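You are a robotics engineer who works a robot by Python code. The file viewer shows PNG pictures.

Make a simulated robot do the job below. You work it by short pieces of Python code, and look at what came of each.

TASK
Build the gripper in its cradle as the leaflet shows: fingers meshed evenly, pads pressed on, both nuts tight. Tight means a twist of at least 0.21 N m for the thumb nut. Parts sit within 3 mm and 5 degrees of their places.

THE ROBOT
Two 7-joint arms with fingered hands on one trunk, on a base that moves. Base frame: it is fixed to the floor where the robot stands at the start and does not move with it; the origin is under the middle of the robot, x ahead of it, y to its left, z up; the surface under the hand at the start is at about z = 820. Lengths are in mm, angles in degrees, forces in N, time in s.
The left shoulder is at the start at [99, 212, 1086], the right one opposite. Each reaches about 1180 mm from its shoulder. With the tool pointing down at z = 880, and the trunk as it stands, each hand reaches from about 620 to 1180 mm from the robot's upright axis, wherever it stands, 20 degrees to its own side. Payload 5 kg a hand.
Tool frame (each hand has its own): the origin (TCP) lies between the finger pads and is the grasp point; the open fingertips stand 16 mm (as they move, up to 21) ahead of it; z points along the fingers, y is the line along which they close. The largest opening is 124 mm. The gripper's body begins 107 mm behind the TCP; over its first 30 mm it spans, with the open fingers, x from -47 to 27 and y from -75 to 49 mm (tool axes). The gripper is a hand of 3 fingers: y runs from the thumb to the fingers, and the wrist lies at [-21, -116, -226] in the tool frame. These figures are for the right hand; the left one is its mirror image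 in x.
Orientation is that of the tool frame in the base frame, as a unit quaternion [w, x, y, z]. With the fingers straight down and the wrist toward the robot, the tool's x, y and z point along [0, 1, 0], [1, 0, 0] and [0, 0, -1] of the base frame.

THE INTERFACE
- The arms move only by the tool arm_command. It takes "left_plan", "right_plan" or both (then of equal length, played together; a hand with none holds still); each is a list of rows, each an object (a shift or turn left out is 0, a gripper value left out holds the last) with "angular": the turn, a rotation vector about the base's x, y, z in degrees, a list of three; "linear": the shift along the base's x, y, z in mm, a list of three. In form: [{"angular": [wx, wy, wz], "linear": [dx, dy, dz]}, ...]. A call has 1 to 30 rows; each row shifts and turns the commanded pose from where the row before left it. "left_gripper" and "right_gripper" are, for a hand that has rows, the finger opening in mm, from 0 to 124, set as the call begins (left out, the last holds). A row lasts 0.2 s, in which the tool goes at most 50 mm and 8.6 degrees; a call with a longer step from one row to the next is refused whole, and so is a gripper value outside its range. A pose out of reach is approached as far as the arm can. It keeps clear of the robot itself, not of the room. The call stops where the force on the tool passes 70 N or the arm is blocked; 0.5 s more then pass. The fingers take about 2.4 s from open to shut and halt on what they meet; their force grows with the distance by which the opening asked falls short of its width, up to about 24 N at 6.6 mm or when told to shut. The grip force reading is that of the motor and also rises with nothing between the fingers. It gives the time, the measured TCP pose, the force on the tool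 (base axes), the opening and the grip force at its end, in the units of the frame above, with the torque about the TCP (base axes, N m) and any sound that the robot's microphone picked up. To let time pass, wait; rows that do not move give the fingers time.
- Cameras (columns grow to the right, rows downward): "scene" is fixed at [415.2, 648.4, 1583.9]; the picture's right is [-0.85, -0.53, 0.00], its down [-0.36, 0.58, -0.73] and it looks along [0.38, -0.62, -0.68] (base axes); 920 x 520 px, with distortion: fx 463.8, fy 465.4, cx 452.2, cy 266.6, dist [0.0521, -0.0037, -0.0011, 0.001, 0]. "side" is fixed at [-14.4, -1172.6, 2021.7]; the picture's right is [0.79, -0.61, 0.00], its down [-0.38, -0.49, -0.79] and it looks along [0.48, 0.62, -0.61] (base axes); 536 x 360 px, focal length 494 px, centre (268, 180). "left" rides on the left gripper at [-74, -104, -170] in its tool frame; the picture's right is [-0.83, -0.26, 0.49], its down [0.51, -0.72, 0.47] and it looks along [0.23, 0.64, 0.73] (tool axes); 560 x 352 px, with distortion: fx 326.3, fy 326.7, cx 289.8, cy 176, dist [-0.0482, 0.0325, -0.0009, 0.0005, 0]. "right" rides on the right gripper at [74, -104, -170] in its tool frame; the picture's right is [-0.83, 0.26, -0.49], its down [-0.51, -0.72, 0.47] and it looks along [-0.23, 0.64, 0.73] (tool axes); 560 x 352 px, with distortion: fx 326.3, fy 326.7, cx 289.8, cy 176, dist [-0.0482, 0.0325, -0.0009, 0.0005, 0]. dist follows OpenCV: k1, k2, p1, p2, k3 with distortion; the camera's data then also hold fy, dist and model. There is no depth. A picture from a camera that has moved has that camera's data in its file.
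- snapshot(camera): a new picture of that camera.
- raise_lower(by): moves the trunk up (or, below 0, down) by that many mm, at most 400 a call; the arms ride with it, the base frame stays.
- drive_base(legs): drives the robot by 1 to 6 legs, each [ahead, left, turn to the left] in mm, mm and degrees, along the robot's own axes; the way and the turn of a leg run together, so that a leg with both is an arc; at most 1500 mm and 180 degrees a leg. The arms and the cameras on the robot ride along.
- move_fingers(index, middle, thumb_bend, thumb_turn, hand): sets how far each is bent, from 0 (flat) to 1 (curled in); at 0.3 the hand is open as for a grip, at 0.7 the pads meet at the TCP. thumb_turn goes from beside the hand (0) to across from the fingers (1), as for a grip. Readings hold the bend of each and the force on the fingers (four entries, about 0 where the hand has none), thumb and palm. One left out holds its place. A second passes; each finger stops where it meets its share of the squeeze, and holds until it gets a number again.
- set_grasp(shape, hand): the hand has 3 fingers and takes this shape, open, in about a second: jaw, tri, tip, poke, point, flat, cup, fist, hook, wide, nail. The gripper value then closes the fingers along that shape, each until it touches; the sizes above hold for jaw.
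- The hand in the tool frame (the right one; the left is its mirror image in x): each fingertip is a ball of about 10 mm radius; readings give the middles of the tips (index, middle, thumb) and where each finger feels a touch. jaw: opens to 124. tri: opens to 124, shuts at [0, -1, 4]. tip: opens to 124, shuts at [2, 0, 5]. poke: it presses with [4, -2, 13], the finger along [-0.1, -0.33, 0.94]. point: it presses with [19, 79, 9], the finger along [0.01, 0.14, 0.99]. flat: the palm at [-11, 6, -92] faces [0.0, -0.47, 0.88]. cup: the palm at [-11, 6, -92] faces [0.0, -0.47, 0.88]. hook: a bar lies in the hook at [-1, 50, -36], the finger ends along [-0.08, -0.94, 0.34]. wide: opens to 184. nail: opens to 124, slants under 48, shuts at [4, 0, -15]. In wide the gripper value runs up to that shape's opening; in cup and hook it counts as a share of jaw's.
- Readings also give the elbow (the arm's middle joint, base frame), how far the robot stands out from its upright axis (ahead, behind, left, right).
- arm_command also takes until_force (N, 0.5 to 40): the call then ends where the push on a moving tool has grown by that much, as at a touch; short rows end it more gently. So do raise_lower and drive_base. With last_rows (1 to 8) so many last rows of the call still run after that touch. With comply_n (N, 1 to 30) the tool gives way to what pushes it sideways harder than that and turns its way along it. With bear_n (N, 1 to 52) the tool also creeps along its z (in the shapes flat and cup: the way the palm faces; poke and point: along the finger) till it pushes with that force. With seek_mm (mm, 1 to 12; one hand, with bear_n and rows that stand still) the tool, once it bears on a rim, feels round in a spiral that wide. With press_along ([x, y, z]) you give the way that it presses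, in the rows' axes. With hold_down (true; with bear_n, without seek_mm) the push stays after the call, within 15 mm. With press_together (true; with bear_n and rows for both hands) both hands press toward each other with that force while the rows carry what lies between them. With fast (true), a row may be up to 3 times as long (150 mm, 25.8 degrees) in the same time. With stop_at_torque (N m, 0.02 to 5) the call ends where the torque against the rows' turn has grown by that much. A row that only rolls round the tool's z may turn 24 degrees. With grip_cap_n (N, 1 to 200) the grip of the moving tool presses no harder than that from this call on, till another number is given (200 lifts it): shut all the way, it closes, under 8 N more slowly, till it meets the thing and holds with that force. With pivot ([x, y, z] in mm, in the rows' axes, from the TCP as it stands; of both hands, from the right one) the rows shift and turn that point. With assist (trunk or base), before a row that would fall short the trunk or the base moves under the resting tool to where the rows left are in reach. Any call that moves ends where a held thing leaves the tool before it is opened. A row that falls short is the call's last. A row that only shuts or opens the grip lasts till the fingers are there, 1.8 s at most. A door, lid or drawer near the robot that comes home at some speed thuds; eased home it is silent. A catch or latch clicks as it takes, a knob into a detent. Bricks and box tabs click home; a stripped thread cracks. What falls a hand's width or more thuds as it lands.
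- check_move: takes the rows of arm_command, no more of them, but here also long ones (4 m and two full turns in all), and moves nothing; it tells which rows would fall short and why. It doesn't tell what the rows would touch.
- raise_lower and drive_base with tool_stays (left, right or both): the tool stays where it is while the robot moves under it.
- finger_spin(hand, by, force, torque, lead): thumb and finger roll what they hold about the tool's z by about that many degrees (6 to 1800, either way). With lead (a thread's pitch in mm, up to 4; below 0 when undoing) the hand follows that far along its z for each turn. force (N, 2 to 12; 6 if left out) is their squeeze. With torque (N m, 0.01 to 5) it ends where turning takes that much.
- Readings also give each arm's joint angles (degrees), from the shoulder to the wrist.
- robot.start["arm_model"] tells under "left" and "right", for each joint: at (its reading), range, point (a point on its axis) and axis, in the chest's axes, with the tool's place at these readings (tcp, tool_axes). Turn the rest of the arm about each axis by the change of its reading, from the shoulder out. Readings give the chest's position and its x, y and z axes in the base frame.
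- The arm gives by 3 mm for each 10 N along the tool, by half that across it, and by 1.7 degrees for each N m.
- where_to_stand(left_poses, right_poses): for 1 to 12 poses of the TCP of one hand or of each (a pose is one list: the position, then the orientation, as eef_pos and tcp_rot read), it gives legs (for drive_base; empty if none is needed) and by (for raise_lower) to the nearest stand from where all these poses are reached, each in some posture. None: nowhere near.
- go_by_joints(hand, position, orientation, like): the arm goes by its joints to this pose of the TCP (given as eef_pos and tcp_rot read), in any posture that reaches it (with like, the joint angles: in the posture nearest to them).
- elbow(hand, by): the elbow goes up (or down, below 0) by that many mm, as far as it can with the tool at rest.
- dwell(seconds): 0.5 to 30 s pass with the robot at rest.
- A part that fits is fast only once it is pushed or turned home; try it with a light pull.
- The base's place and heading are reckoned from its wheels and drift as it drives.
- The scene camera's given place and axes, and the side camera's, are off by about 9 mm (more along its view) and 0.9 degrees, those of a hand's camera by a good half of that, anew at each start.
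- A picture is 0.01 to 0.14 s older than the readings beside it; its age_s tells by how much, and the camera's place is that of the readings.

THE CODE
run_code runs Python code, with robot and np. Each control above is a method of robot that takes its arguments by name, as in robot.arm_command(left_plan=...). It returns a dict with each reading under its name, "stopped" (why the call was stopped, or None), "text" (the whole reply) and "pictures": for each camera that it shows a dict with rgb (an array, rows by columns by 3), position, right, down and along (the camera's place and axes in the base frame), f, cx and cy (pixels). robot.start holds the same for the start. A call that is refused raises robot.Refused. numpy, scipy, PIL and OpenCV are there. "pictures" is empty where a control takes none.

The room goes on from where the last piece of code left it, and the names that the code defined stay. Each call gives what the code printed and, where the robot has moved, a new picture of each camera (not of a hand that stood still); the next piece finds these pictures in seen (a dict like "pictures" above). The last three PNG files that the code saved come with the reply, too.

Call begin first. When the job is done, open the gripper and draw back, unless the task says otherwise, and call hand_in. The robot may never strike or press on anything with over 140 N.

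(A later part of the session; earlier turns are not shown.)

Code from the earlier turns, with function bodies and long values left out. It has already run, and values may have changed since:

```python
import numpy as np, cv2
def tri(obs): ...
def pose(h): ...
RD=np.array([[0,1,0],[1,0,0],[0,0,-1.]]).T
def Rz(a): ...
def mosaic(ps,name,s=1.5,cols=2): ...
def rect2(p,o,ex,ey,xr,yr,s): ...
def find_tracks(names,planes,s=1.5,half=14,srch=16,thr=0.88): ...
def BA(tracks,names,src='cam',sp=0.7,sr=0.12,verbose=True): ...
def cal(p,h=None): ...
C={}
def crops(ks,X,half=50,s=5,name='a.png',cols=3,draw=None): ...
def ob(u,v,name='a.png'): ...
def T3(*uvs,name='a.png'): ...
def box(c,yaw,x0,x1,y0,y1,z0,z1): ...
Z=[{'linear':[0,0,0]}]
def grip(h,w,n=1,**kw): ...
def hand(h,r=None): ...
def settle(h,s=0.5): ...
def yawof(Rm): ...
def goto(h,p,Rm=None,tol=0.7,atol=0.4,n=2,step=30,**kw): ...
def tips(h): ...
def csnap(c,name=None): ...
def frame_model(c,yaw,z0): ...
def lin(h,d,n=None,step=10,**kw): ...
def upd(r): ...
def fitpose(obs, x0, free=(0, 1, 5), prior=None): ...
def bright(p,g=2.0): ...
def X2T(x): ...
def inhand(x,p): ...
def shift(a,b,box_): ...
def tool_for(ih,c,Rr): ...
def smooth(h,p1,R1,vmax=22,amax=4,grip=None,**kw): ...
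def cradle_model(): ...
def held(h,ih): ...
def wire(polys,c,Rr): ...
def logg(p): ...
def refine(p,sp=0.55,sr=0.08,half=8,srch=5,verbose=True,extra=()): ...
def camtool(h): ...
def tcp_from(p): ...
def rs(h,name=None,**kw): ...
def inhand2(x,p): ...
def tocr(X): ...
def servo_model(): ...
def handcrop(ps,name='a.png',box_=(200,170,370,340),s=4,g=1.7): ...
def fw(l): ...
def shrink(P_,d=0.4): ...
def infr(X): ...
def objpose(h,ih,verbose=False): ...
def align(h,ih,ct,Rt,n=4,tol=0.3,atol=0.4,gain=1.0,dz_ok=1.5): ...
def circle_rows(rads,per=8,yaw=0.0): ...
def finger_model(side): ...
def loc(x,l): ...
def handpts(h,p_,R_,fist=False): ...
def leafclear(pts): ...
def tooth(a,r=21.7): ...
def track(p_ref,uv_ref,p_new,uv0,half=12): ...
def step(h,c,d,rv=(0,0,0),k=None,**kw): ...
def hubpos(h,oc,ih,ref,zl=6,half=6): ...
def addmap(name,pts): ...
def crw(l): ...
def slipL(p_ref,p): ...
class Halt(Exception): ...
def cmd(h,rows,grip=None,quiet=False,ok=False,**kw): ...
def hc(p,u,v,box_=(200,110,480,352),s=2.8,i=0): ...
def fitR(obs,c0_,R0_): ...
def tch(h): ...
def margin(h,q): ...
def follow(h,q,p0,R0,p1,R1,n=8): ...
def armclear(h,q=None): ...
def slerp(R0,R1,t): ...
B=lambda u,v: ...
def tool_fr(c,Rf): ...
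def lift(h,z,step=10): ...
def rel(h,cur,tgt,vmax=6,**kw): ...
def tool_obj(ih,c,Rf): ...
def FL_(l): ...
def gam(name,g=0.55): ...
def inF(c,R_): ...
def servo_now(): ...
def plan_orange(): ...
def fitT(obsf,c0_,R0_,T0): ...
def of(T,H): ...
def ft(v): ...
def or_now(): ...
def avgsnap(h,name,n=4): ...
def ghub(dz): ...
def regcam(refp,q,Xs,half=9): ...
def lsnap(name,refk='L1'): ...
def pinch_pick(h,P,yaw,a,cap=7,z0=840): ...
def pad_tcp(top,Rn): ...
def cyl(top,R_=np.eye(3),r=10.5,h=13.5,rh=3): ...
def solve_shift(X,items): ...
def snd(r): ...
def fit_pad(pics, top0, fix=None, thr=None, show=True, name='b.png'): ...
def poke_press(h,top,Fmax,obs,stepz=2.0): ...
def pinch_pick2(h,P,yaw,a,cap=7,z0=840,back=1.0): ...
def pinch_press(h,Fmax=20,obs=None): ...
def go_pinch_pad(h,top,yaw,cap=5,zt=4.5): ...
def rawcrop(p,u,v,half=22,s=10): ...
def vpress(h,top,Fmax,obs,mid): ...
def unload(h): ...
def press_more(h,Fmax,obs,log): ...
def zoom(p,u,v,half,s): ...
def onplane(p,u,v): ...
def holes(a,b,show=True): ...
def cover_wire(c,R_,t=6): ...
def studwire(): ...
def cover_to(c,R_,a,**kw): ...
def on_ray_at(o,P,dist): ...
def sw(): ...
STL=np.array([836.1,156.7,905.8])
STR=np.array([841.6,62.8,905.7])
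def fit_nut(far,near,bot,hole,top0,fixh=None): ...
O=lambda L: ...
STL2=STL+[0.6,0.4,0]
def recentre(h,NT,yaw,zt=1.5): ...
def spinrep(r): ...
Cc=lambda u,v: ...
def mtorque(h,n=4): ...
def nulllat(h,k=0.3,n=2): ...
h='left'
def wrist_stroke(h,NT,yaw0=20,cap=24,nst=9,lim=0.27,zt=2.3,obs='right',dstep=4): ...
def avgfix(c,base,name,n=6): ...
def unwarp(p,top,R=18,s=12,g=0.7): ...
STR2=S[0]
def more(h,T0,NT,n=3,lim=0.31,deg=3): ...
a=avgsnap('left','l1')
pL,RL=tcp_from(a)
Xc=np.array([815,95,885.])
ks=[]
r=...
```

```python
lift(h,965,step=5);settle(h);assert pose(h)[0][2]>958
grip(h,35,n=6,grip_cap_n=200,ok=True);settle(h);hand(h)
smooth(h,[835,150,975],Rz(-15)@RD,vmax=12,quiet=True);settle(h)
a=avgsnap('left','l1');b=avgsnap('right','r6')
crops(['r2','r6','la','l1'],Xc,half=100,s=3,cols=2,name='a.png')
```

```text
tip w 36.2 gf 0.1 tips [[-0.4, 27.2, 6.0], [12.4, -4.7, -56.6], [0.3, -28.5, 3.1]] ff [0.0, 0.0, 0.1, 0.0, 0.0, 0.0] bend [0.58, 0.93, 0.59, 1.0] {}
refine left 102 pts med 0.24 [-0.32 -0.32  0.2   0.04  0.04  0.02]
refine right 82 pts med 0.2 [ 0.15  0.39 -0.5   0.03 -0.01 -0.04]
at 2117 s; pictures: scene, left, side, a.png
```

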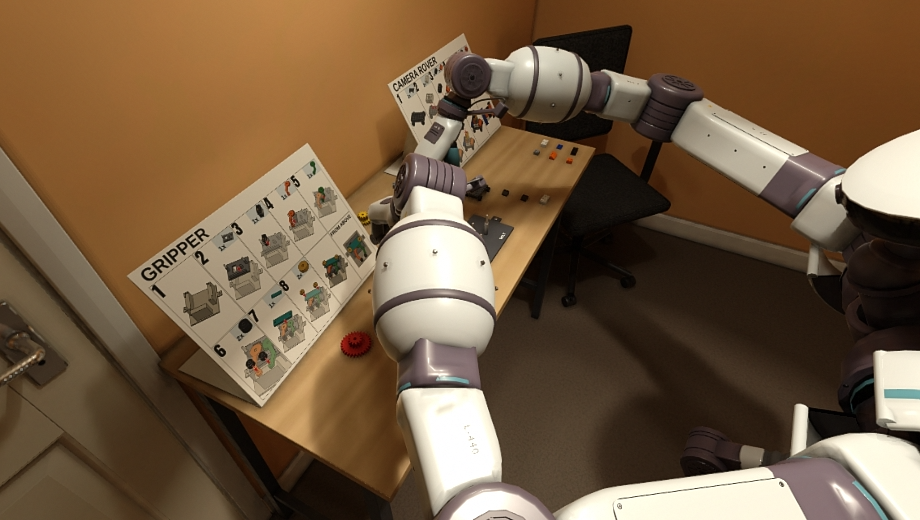

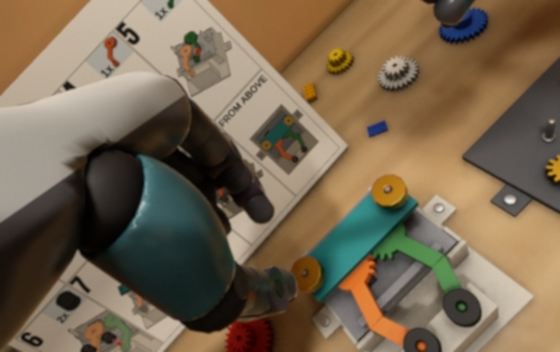

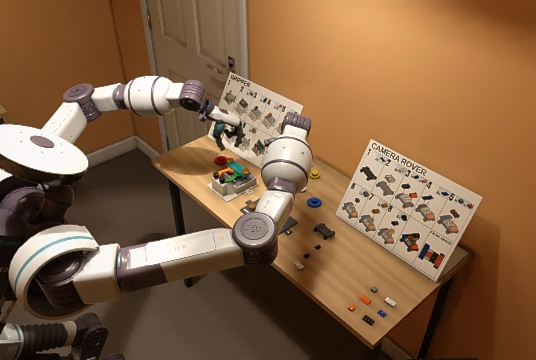

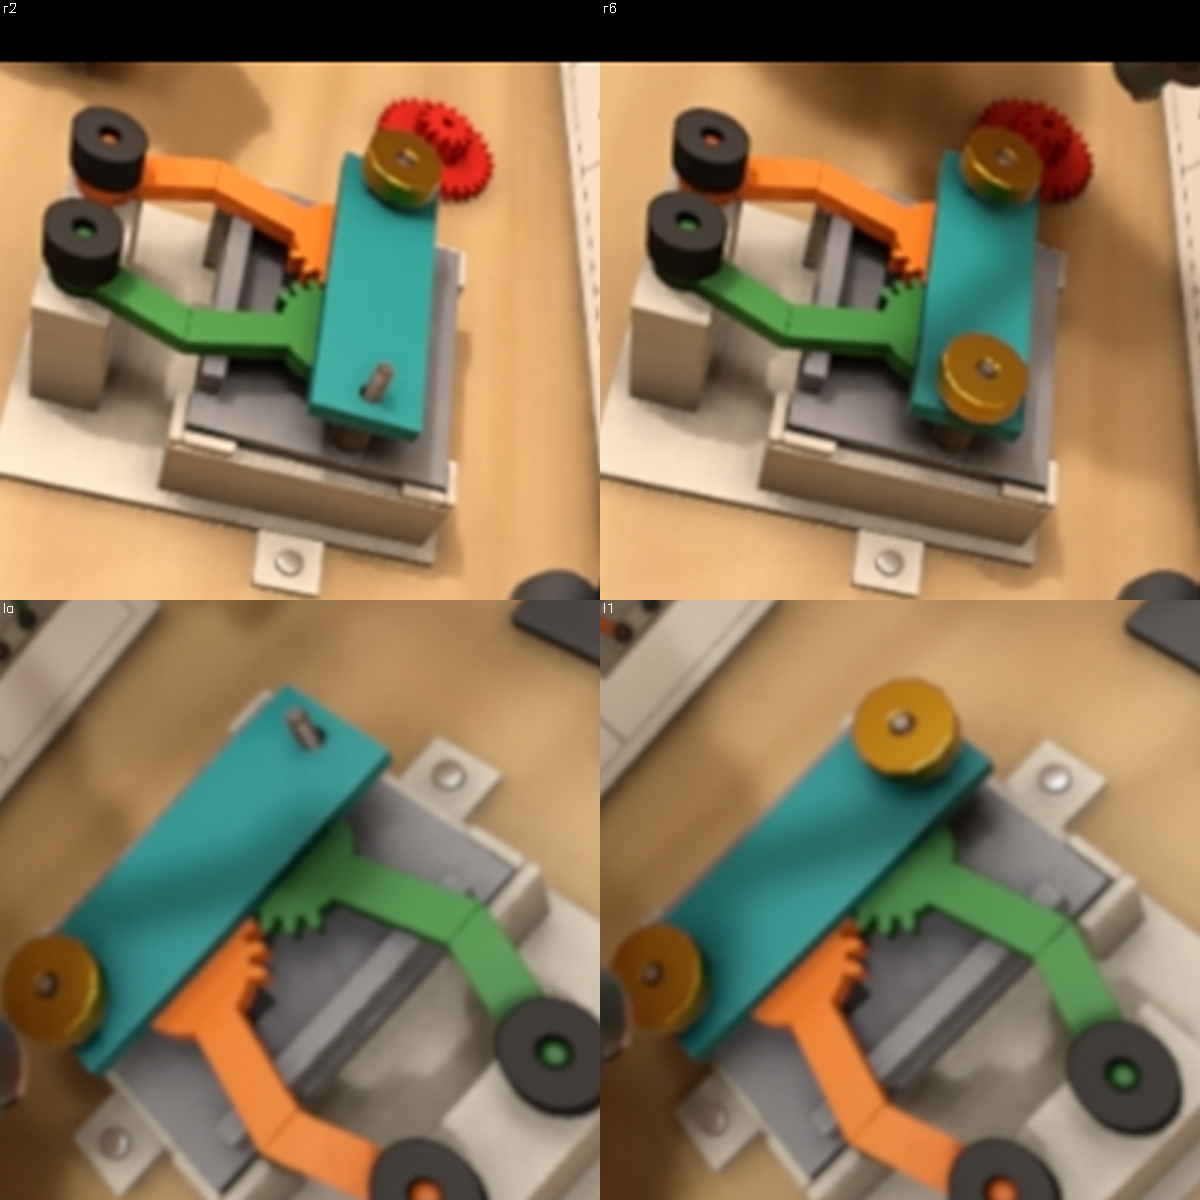

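```python
crops(['r6','l1'],np.array([842.2,62.4,905]),half=22,s=10,cols=2,name='b.png',draw=[[STR2]])
top2=np.array([842.2,62.4,905.3])
avgsnap('right','r6',8)
mosaic([unwarp(C[k],top2) for k in ['t0','t4','t8','u0','r6','l1']],'a.png',1,3)
```

```text
refine right 82 pts med 0.2 [ 0.16  0.4  -0.5   0.03 -0.01 -0.03]
at 2117 s; pictures: b.png, a.png
```

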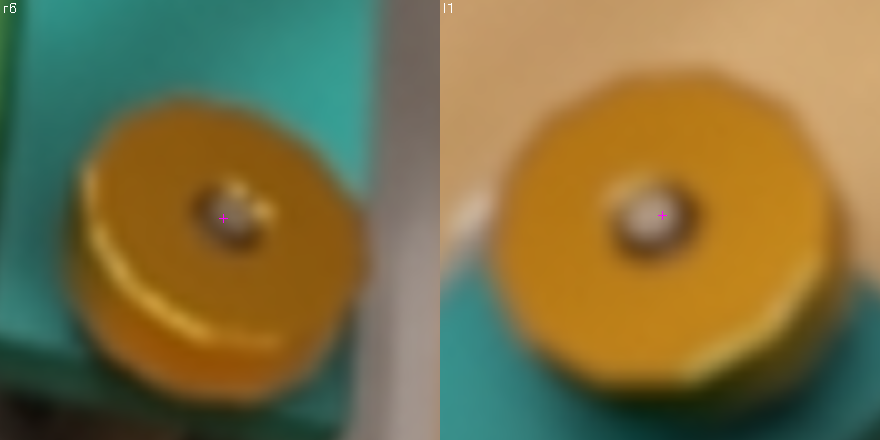

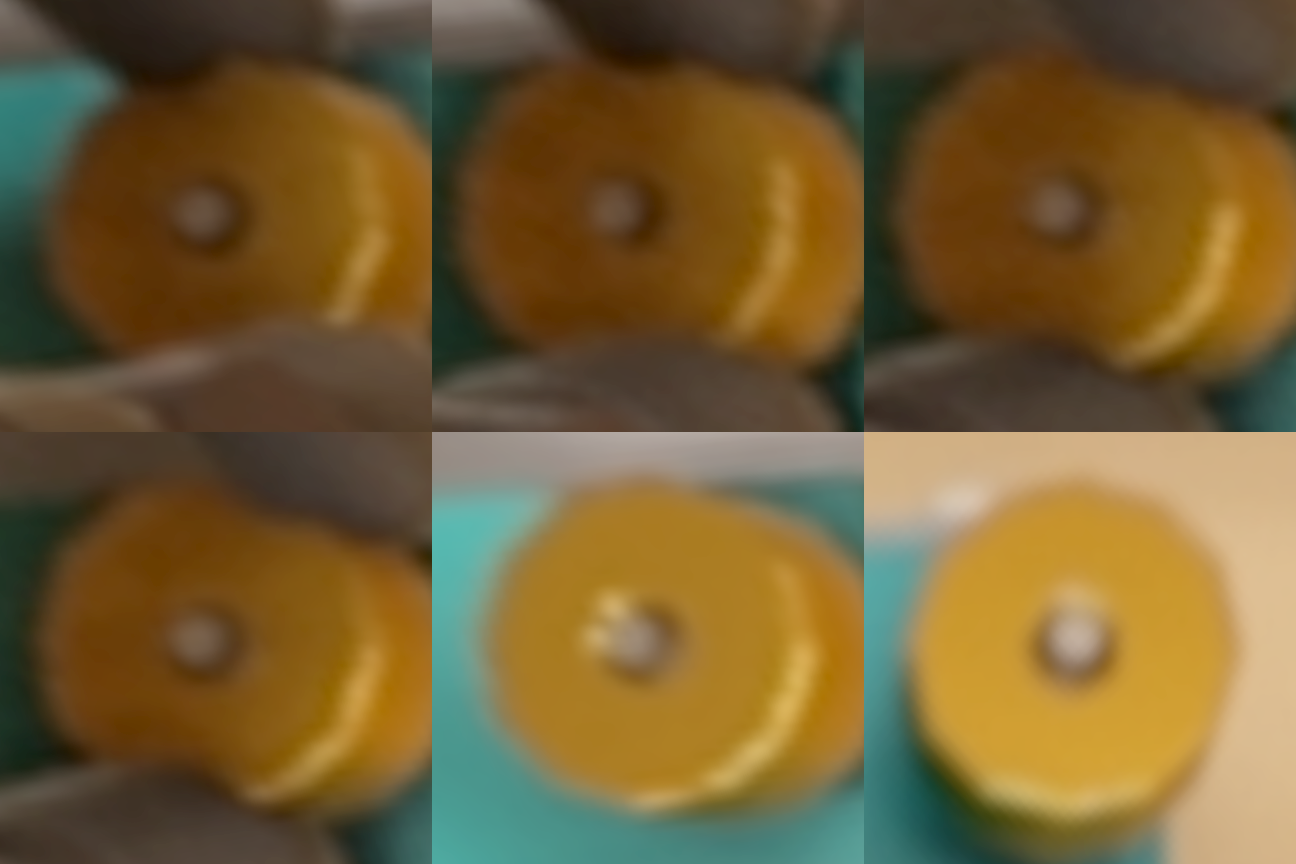

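```python
S=tri([ob(233,214,'b.png'),ob(650,215,'b.png')]);print(S)
NT2=np.array([S[0][0],S[0][1]-0.1,906.0])
Rn=Rz(16)@RD
smooth(h,NT2+[0,1,45],Rn,vmax=12,quiet=True);settle(h)
recentre(h,NT2+[0,0,22],16,zt=1.8)
recentre(h,NT2+[0,0,8],16,zt=1.8)
a=avgsnap('left','l0');b=avgsnap('right','r0');print(tcp_from(a)[0]);hand(h)
crops(['l0','r0'],NT2,half=45,s=6,cols=2)
```

```text
(array([842.73,  62.92, 906.22]), [0.1, 0.1])
refine left 27 pts med 0.22 [-0.93 -0.47  0.05 -0.04  0.07  0.01]
re [ -1.09  -0.14 -21.43]
refine left 28 pts med 0.27 [-0.47  0.39  1.    0.09 -0.06  0.03]
re [ -0.47  -0.57 -14.7 ]
refine left 33 pts med 0.23 [-0.34 -0.86  0.82 -0.03 -0.07 -0.02]
refine right 45 pts med 0.26 [ 0.16  0.34 -0.35  0.   -0.   -0.02]
[841.21  64.05 915.9 ]
tip w 36.5 gf 0.1 tips [[-0.4, 27.2, 6.0], [12.4, -4.7, -56.6], [0.3, -28.5, 3.1]] ff [0.0, 0.1, 0.0, 0.1, 0.0, 0.0] bend [0.58, 0.93, 0.59, 1.0] {}
at 2126 s; pictures: scene, left, side, a.png
```

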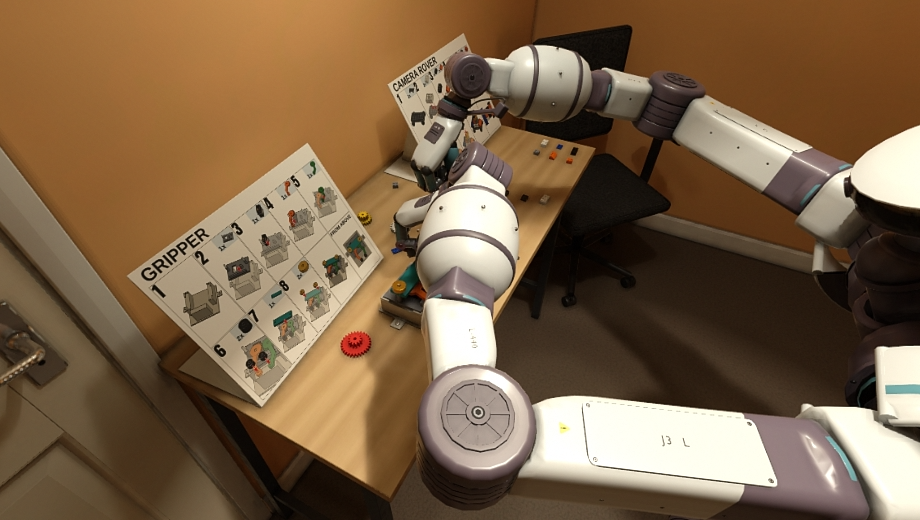

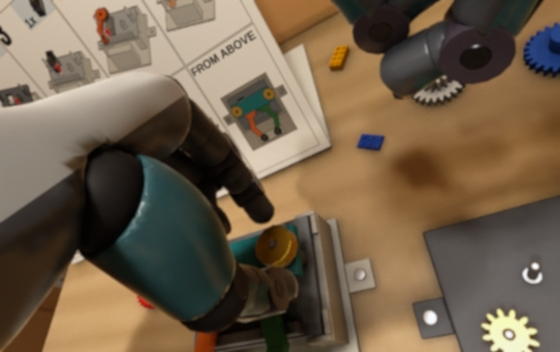

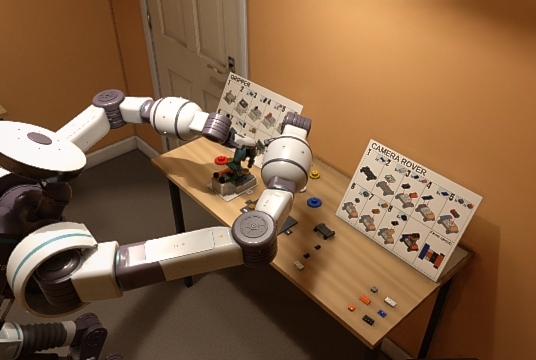

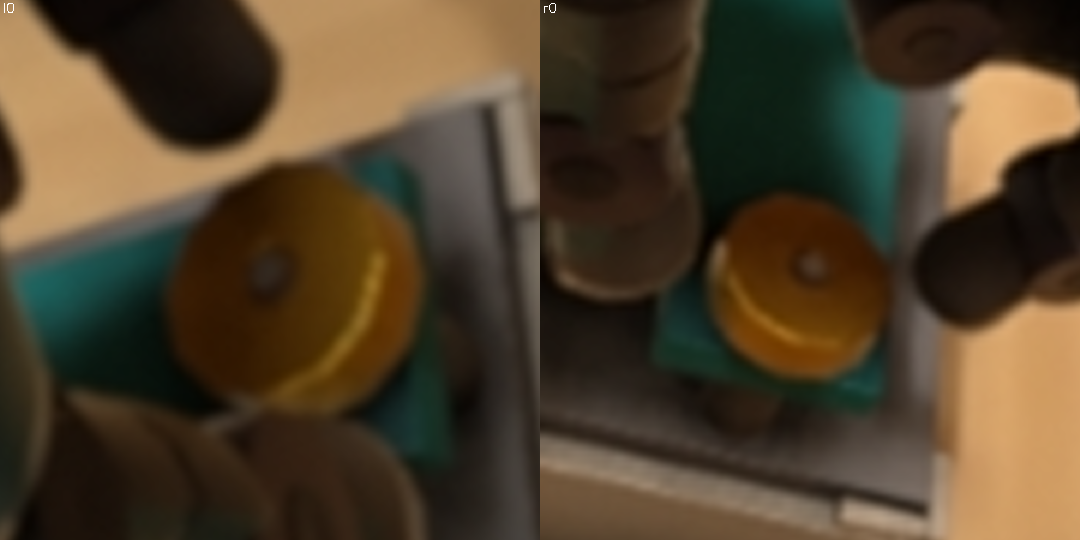

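```python
def safe_twist(h,NT,yaw,lim=0.30,nst=9,zt=1.7):
    recentre(h,NT,yaw,zt=zt);recentre(h,NT,yaw,zt=zt)
    z0=tcp_from(rs(h))[0][2]
    T0,F0=mtorque(h,8);print('open',T0,F0,z0)
    grip(h,14,n=6,grip_cap_n=6,ok=True);settle(h,0.6);hand(h);nulllat(h)
    T,F=mtorque(h,3);print('6N',(T-T0).round(3),F.round(1))
    cmd(h,[{'angular':[0,0,-1.5]}]*2+Z,quiet=True,ok=True)
    grip(h,14,n=5,grip_cap_n=200,ok=True);settle(h,0.6);hand(h)
    T,F=mtorque(h,3);print('full',(T-T0).round(3),F.round(1))
    avgsnap('right','t0',3);ks=['t0']
    for i in range(nst):
        d=np.clip([F[0]*0.15,F[1]*0.15,min(F[2],0)*0.2],-0.4,0.4)
        r=cmd(h,[{'angular':[0,0,-1.5],'linear':(d/2).tolist()}]*2+Z,quiet=True,ok=True)
        T,F=mtorque(h,4);z=tcp_from(rs(h))[0][2];t=tch(h)
        print(3*(i+1),(T-T0).round(3),F.round(1),t,snd(r),round(z-z0,1))
        avgfix('right','t0','t%d'%(i+1),2);ks.append('t%d'%(i+1))
        if T[2]-T0[2]>lim or r['stopped'] or z-z0>1.2 or F[2]>2 or not t or t[0] is None or t[2] is None: break
    T,F=mtorque(h,6);print('hold',(T-T0).round(3),F.round(1));hand(h)
    crops(ks[-9:],NT-[0,0,4],half=25,s=7,cols=3)
    return T0
T0=safe_twist(h,NT2,16,lim=0.29,nst=8)
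```

```text
refine left 33 pts med 0.21 [-0.34 -0.86  0.81 -0.03 -0.07 -0.02]
re [ 1.53 -0.19 -8.2 ]
refine left 37 pts med 0.25 [ 0.59  1.25  0.55  0.   -0.08  0.12]
re [ 0.3   0.45 -1.03]
refine left 38 pts med 0.26 [ 0.1   0.31  0.76 -0.05 -0.06  0.06]
open [ 0.   -0.01 -0.  ] [-0.    0.09 -0.11] 907.257050368891
tip w 25.3 gf 6.0 tips [[-2.2, 22.3, 5.5], [12.3, -3.5, -71.0], [-0.5, -22.1, 3.2]] ff [4.4, 0.0, 0.0, 0.0, 4.9, 0.0] bend [0.61, 1.0, 0.62, 1.0] {'left_touch': [[-1.4, 14.8, 4.5], None, [0.8, -12.3, 2.7]]}
6N [-0.01 -0.01 -0.01] [-0.5  0.2  0.2]
tip w 23.8 gf 10.3 tips [[-1.8, 21.1, 5.3], [11.7, -3.1, -71.5], [-0.1, -21.6, 2.7]] ff [9.3, 0.0, 0.0, 0.1, 10.0, 0.1] bend [0.62, 1.0, 0.63, 1.0] {'left_touch': [[0.0, 14.6, 5.1], None, [1.2, -13.7, 3.3]]}
full [-0.01 -0.01 -0.03] [-0.2 -1.8 -0.1]
refine right 46 pts med 0.24 [ 0.23  0.33 -0.48  0.01 -0.01 -0.02]
refine left 28 pts med 0.32 [-0.02 -0.26  0.37 -0.08 -0.06  0.04]
3 [ 0.01 -0.    0.03] [-0.1 -1.1  0.4] [[0.5, 14.3, 5.6], None, [0.4, -13.1, 4.0]] {} 0.1
refine left 26 pts med 0.29 [-0.46 -0.5   0.01 -0.14  0.    0.02]
6 [-0.01  0.    0.04] [-1.3 -2.2  0.1] [[-0.1, 13.6, 4.8], None, [0.7, -13.0, 3.0]] {} 0.1
refine left 25 pts med 0.56 [-0.4  -0.38  0.64 -0.09 -0.04  0.02]
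9 [-0.   -0.01  0.06] [-0.3 -1.1  0. ] [[-1.6, 14.1, 5.1], None, [-0.4, -12.8, 2.9]] {} -0.1
refine left 29 pts med 0.57 [-0.68 -0.23  0.55 -0.03 -0.02  0.1 ]
12 [-0.02 -0.03  0.08] [-1.7 -1.8  0.3] [[-0.8, 13.8, 5.4], None, [-1.4, -12.9, 3.0]] {} 0.0
refine left 33 pts med 0.45 [-0.19 -0.49  1.01 -0.07 -0.1   0.04]
15 [ 0.01 -0.01  0.11] [-0.8 -1.1 -0. ] [[-1.2, 14.0, 5.2], None, [-2.9, -12.5, 2.8]] {} -0.1
refine left 35 pts med 0.36 [-0.76  0.42  0.07  0.04  0.03  0.04]
18 [ 0.01 -0.03  0.14] [-0.7  0.6  0.1] [[-0.3, 12.9, 4.6], None, [-1.2, -12.5, 2.6]] {} -0.1
refine left 42 pts med 0.23 [ 0.02 -0.57  0.72 -0.05 -0.06 -0.01]
21 [ 0.02 -0.03  0.2 ] [-0.8  0.5  0. ] [[-3.3, 13.1, 5.0], None, [-1.4, -12.2, 2.7]] {} 0.4
refine left 47 pts med 0.31 [-1.37 -0.08  0.13 -0.03  0.09  0.06]
24 [ 0.   -0.02  0.23] [-0.4 -0.1 -0.2] [[-2.5, 13.1, 5.3], None, [-1.2, -13.2, 3.3]] {} 0.5
hold [ 0.01 -0.02  0.22] [-0.2  0.3  0. ]
tip w 21.6 gf 24.5 tips [[-3.1, 19.0, 5.1], [11.9, -2.0, -70.3], [-0.3, -20.1, 3.6]] ff [22.0, 0.1, 0.1, 0.0, 21.3, 0.0] bend [0.63, 1.0, 0.63, 1.0] {'left_touch': [[-2.3, 14.6, 5.1], None, [-1.3, -12.9, 2.9]]}
at 2168 s; pictures: scene, left, side, a.png
```

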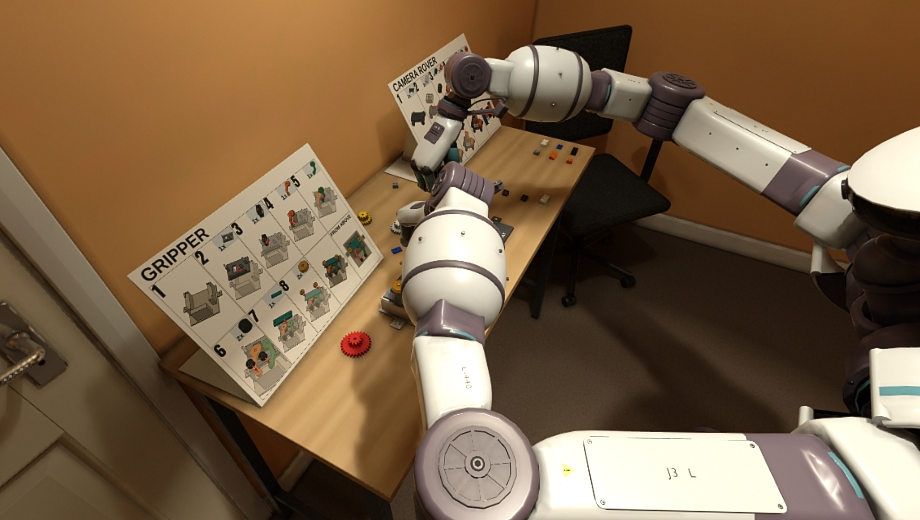

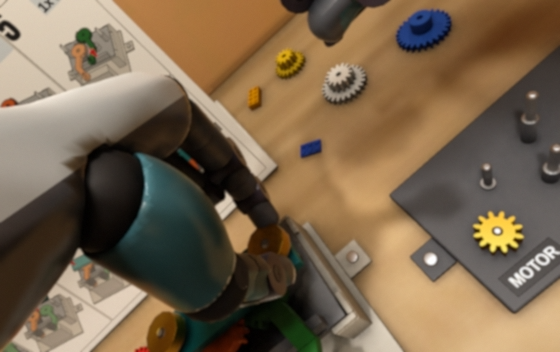

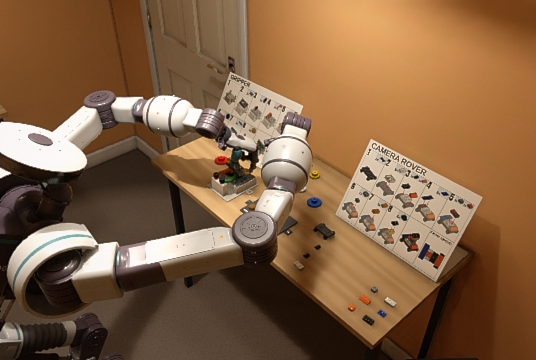

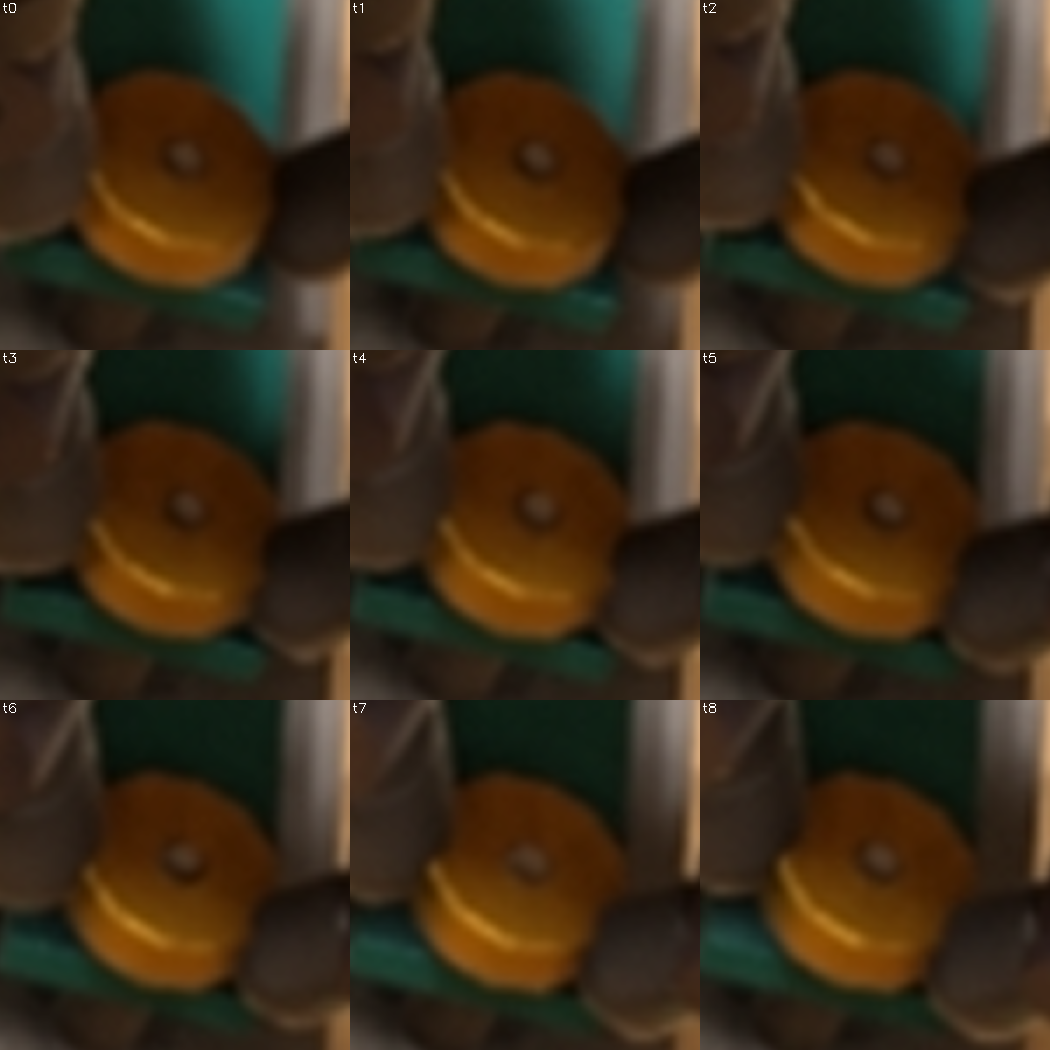

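```python
r=cmd(h,[{'angular':[0,0,-1.5]}]*2+Z,quiet=True,ok=True)
T,F=mtorque(h,8);print((T-T0).round(3),F.round(1),tch(h),snd(r))
avgfix('right','t0','u0',4)
grip(h,35,n=5,grip_cap_n=200,ok=True);settle(h);hand(h)
avgfix('right','t0','u1',4)
lift(h,965,step=5);settle(h);assert pose(h)[0][2]>958
smooth(h,[790,165,965],Rz(-25)@RD,vmax=12,quiet=True);settle(h)
a=avgsnap('left','l1',6);b=avgsnap('right','r6',6)
mosaic([unwarp(C[k],np.array([842.5,62.6,905.3])) for k in ['t0','t8','u0','u1','r6','l1']],'b.png',1,3)
P=holes(a,b)
crops(['r6','l1'],np.array([795,105,885.]),half=100,s=3,cols=2,name='a.png',draw=[[P[0]],[P[1]]])
```

```text
[ 0.01 -0.04  0.27] [ 0.2  1.2 -0.1] [[-2.8, 13.7, 4.9], None, [-0.6, -13.1, 2.2]] {}
tip w 34.3 gf 0.0 tips [[-0.6, 26.8, 4.3], [11.8, -4.2, -57.8], [-0.7, -28.4, 3.8]] ff [0.0, 0.0, 0.0, 0.0, 0.0, 0.0] bend [0.58, 0.93, 0.59, 1.0] {}
refine left 91 pts med 0.35 [-0.14 -0.29 -0.1  -0.05 -0.02  0.04]
refine right 83 pts med 0.2 [ 0.1   0.4  -0.51  0.03 -0.02 -0.03]
pad fit [748.3  122.26 897.71  10.6   14.  ] res 0.024851305991191452 [60, 60]
pad fit [749.88  86.26 897.45  10.66  14.01] res 0.1545398719105151 [60, 51]
[-82.43  19.12  41.21] [-83.19 -16.91  40.95]
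at 2182 s; pictures: scene, left, side, b.png, a.png
```

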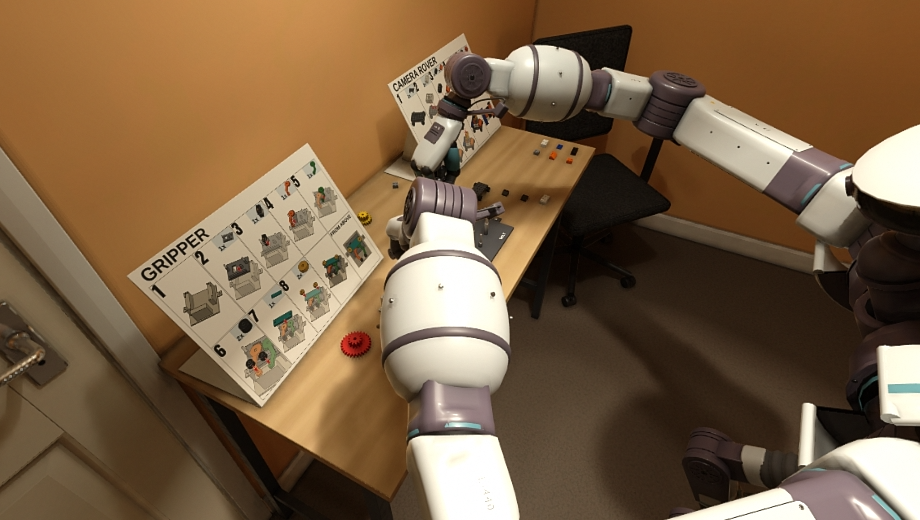

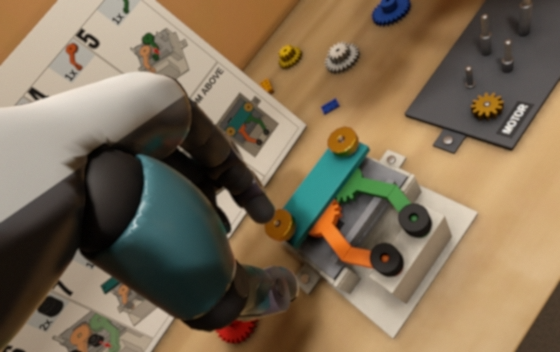

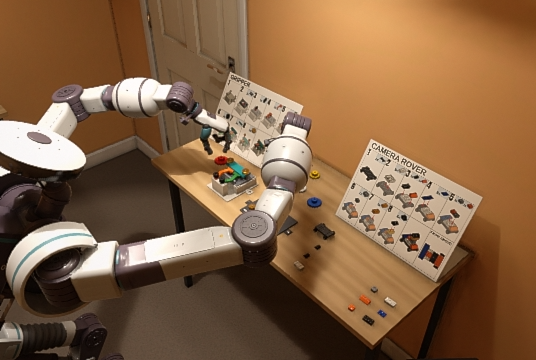

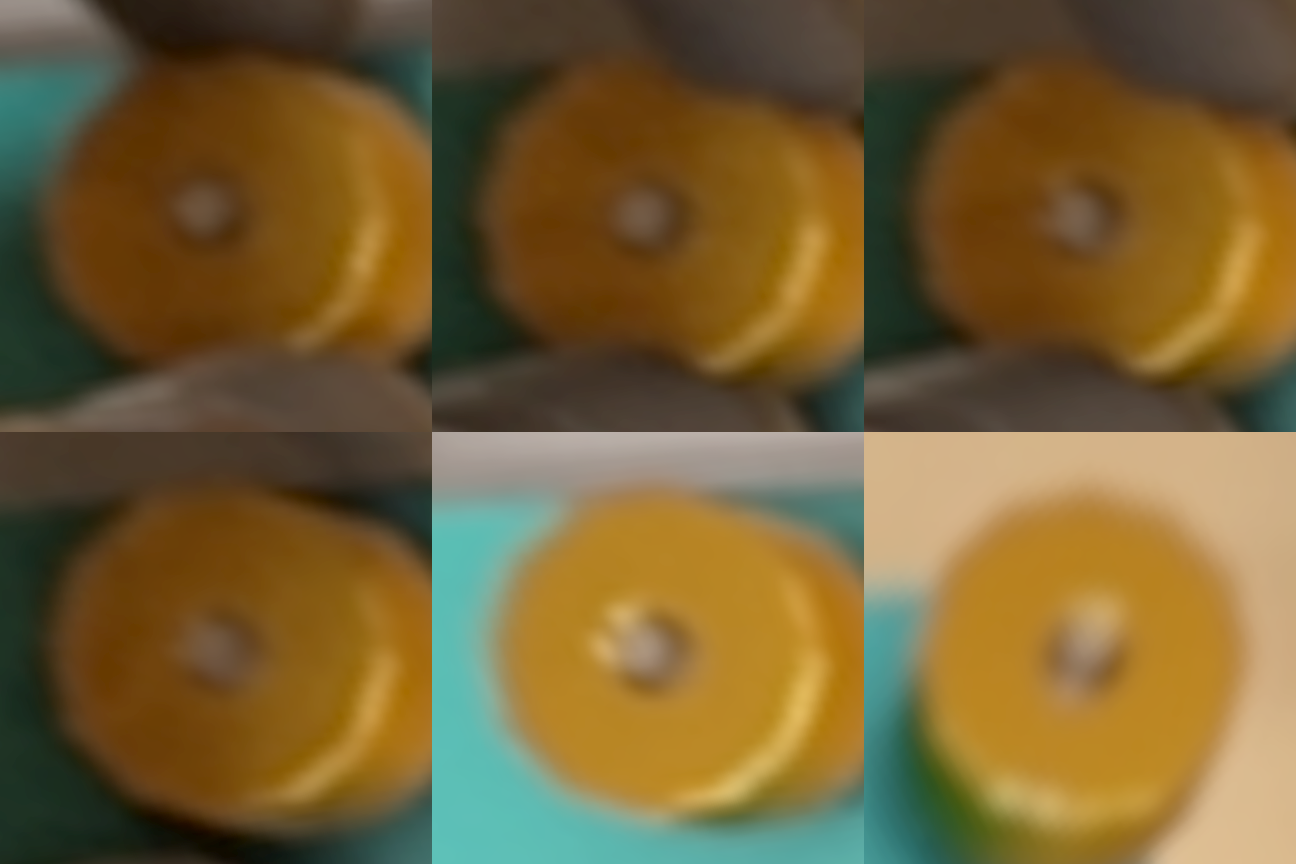

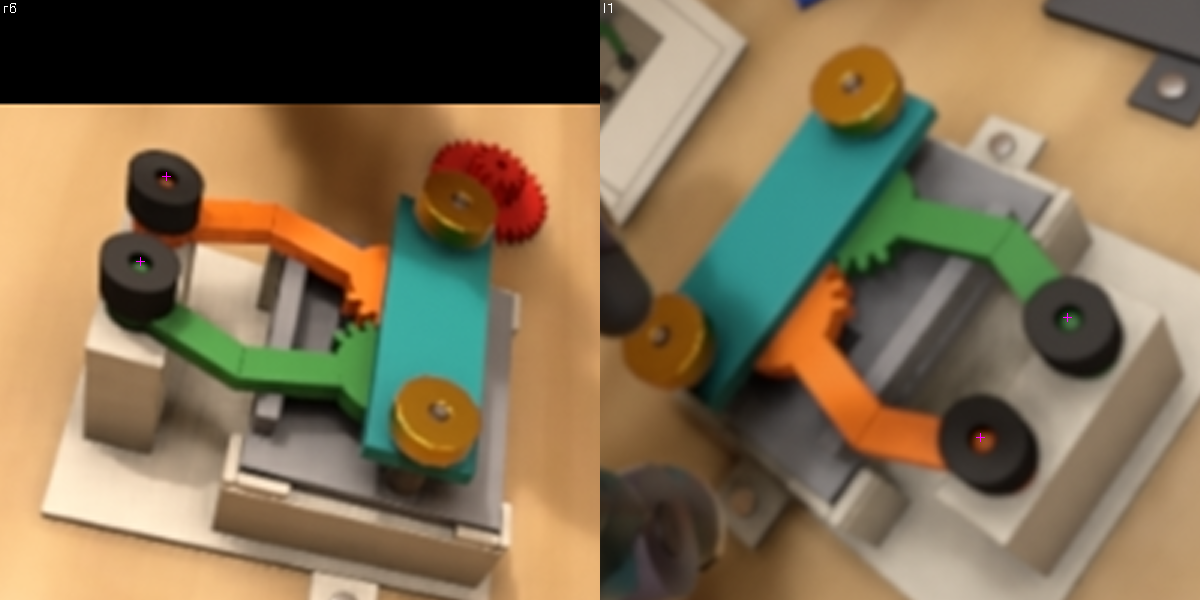

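```python
a=C['l1'];b=C['r6']
crops(['l1','r6'],np.array([837.2,155.8,906]),half=15,s=12,cols=2,name='a.png',draw=[[np.array([837.2,155.8,906])]])
crops(['l1','r6'],np.array([842,62.2,906]),half=15,s=12,cols=2,name='b.png',draw=[[np.array([842,62.2,906])]])
print(FL_([7.2,47,49.6]),FL_([7.2,-47,49.6]),STL,STL2,STR)
```

```text
[835.95 155.87 906.1 ] [842.02  62.06 906.1 ] [836.1 156.7 905.8] [836.7 157.1 905.8] [841.6  62.8 905.7]
at 2182 s; pictures: a.png, b.png
```

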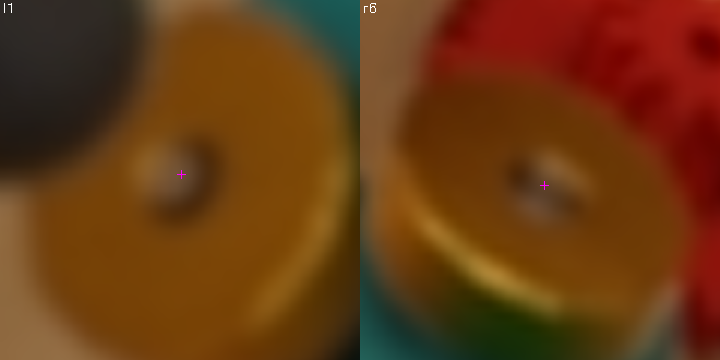

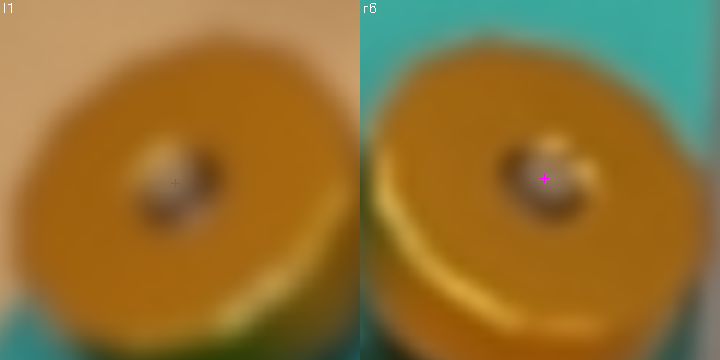

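```python
grip(h,30,n=3,ok=True);settle(h)
go_pinch_pad(h,P[1],12,cap=4,zt=3.5)
a=rs(h);p0=tcp_from(a)[0]
avgsnap('right','g0',3)
for i in range(3):
    lin(h,[0.1,-0.9,0],n=1,quiet=True,ok=True);r=settle(h);print(tcp_from(rs(h))[0]-p0,r[h+'_mean force'])
avgfix('right','g0','g1',3)
crops(['g0','g1'],np.array([760,105,890.]),half=60,s=5,cols=2,name='a.png',draw=[[P[0]],[P[1]]])
```

```text
refine left 70 pts med 0.21 [-0.32 -0.14  0.46 -0.05 -0.04  0.01]
refine left 69 pts med 0.2 [-0.32 -0.31  0.3   0.01 -0.   -0.03]
[ 0.02  0.57 17.84]
refine left 67 pts med 0.21 [-1.09 -0.64  0.48 -0.06 -0.04  0.07]
[ 0.76 -0.13  0.54] [-0.29, -0.02, -0.01]
tip w 19.1 gf 4.2 tips [[-1.9, 18.1, 4.8], [13.7, -4.6, -66.5], [-0.1, -20.6, 3.2]] ff [3.6, 0.0, 0.0, 0.0, 2.8, 0.1] bend [0.63, 0.98, 0.64, 1.0] {'left_touch': [[-2.0, 12.0, 6.6], None, [2.5, -10.6, 2.5]]}
[0.02, -0.03, 0.31]
refine left 66 pts med 0.2 [-1.11 -0.6   0.49 -0.07 -0.05  0.07]
refine right 83 pts med 0.2 [ 0.15  0.53 -0.55  0.02 -0.01 -0.04]
refine left 67 pts med 0.21 [-1.12 -0.6   0.43 -0.07 -0.05  0.07]
[-0.01 -0.01  0.04] [0.03, -0.14, 0.11]
refine left 70 pts med 0.19 [-0.29  0.33  0.36 -0.09 -0.03 -0.01]
[-0.15 -1.59 -0.21] [0.89, 0.98, 1.92]
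refine left 70 pts med 0.19 [-0.27 -0.48  0.44 -0.04 -0.05 -0.03]
[-0.15 -2.16  0.37] [-0.38, 0.67, 0.54]
at 2198 s; pictures: scene, left, side, a.png
```

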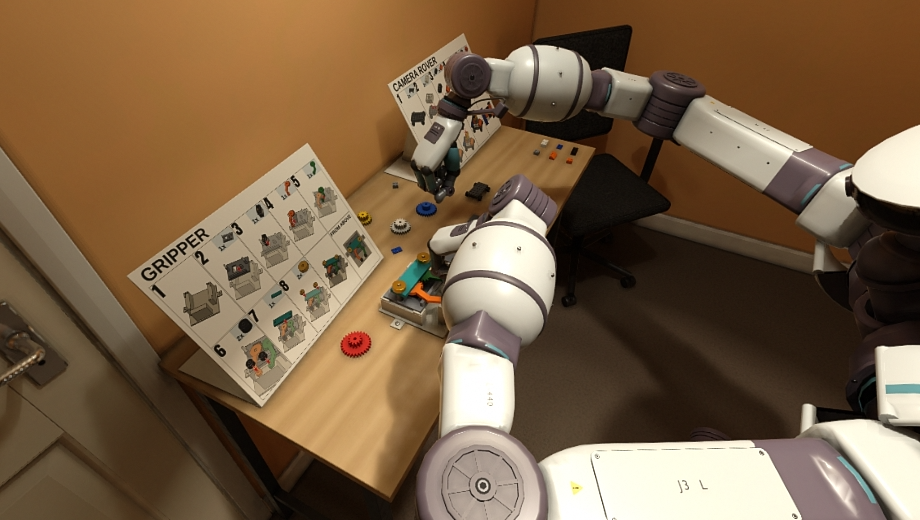

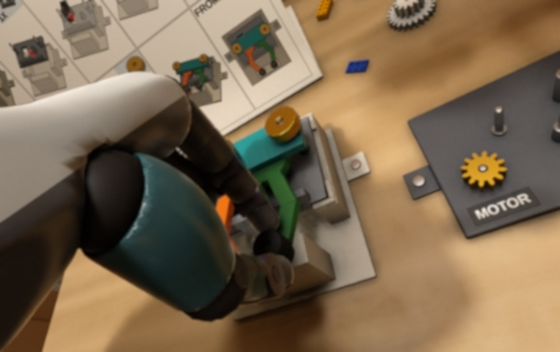

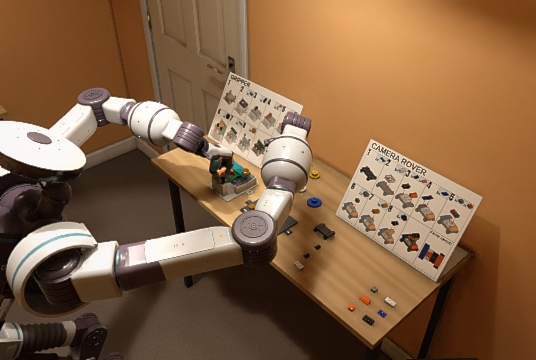

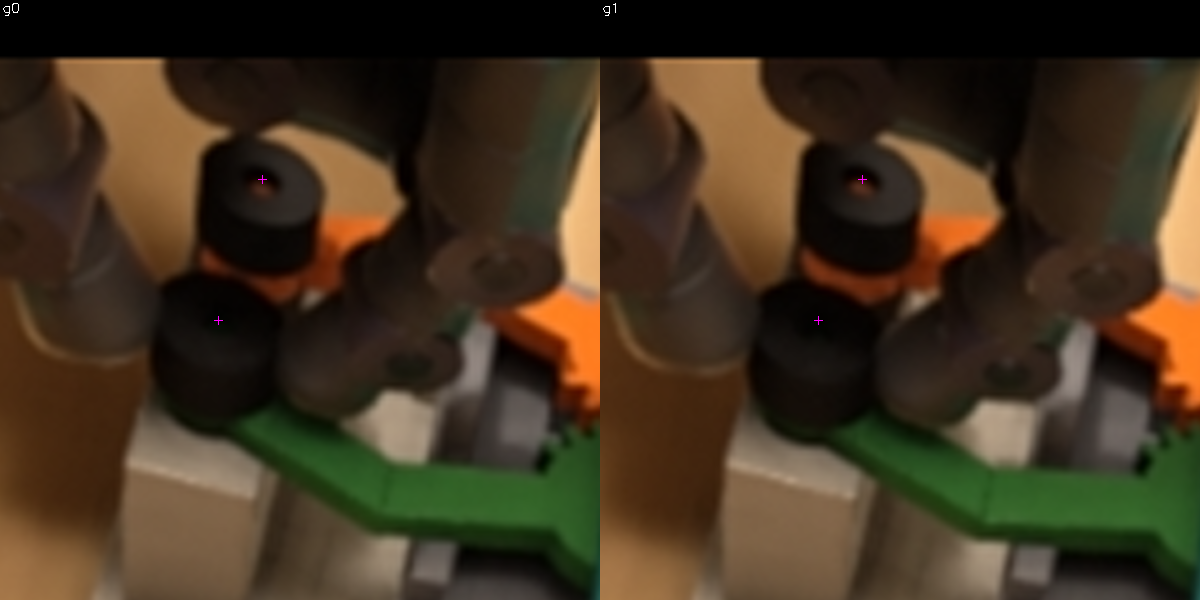

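```python
lin(h,[0.1,-1.2,0],n=1,quiet=True,ok=True);r=settle(h);print(tcp_from(rs(h))[0]-p0,r[h+'_mean force'])
avgfix('right','g0','g2',3)
grip(h,31,n=5,grip_cap_n=200,ok=True);settle(h);hand(h)
lift(h,950,step=5);settle(h);assert pose(h)[0][2]>943
smooth(h,[790,165,965],Rz(-25)@RD,vmax=12,quiet=True);settle(h)
a=avgsnap('left','l1',6);b=avgsnap('right','r6',6)
P=holes(a,b)
def curf(X,o=np.array([832.36,108.6,856.5]),yaw=3.0): return Rz(yaw).T@(np.array(X)-o)
print(curf(P[0]),curf(P[1]))
crops(['r6','l1'],np.array([795,105,885.]),half=100,s=3,cols=2,name='a.png',draw=[[P[0]],[P[1]],[np.array([837.1,155.9,906])],[np.array([842,62.1,906])]])
```

```text
refine left 72 pts med 0.2 [ 0.35  0.27  0.01 -0.03  0.   -0.05]
[-0.29 -3.52  0.29] [0.67, 0.14, 0.44]
tip w 32.1 gf 0.2 tips [[-0.6, 25.7, 4.9], [12.7, -4.3, -56.7], [0.2, -26.0, 3.3]] ff [0.0, 0.0, 0.1, 0.0, 0.0, 0.0] bend [0.59, 0.93, 0.6, 1.0] {}
refine left 95 pts med 0.29 [-0.49 -0.45  0.03 -0.04 -0.03 -0.01]
refine right 83 pts med 0.2 [ 0.11  0.39 -0.52  0.02 -0.02 -0.04]
pad fit [747.94 123.82 897.73  10.61  14.  ] res 0.02104352260516551 [60, 60]
pad fit [749.96  83.17 897.75  10.67  14.  ] res 0.21768951154736982 [60, 55]
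[-82.7   20.7   41.23] [-83.3  -20.    41.25]
[-83.51  19.62  41.23] [-83.62 -21.08  41.25]
at 2208 s; pictures: scene, left, side, a.png
```

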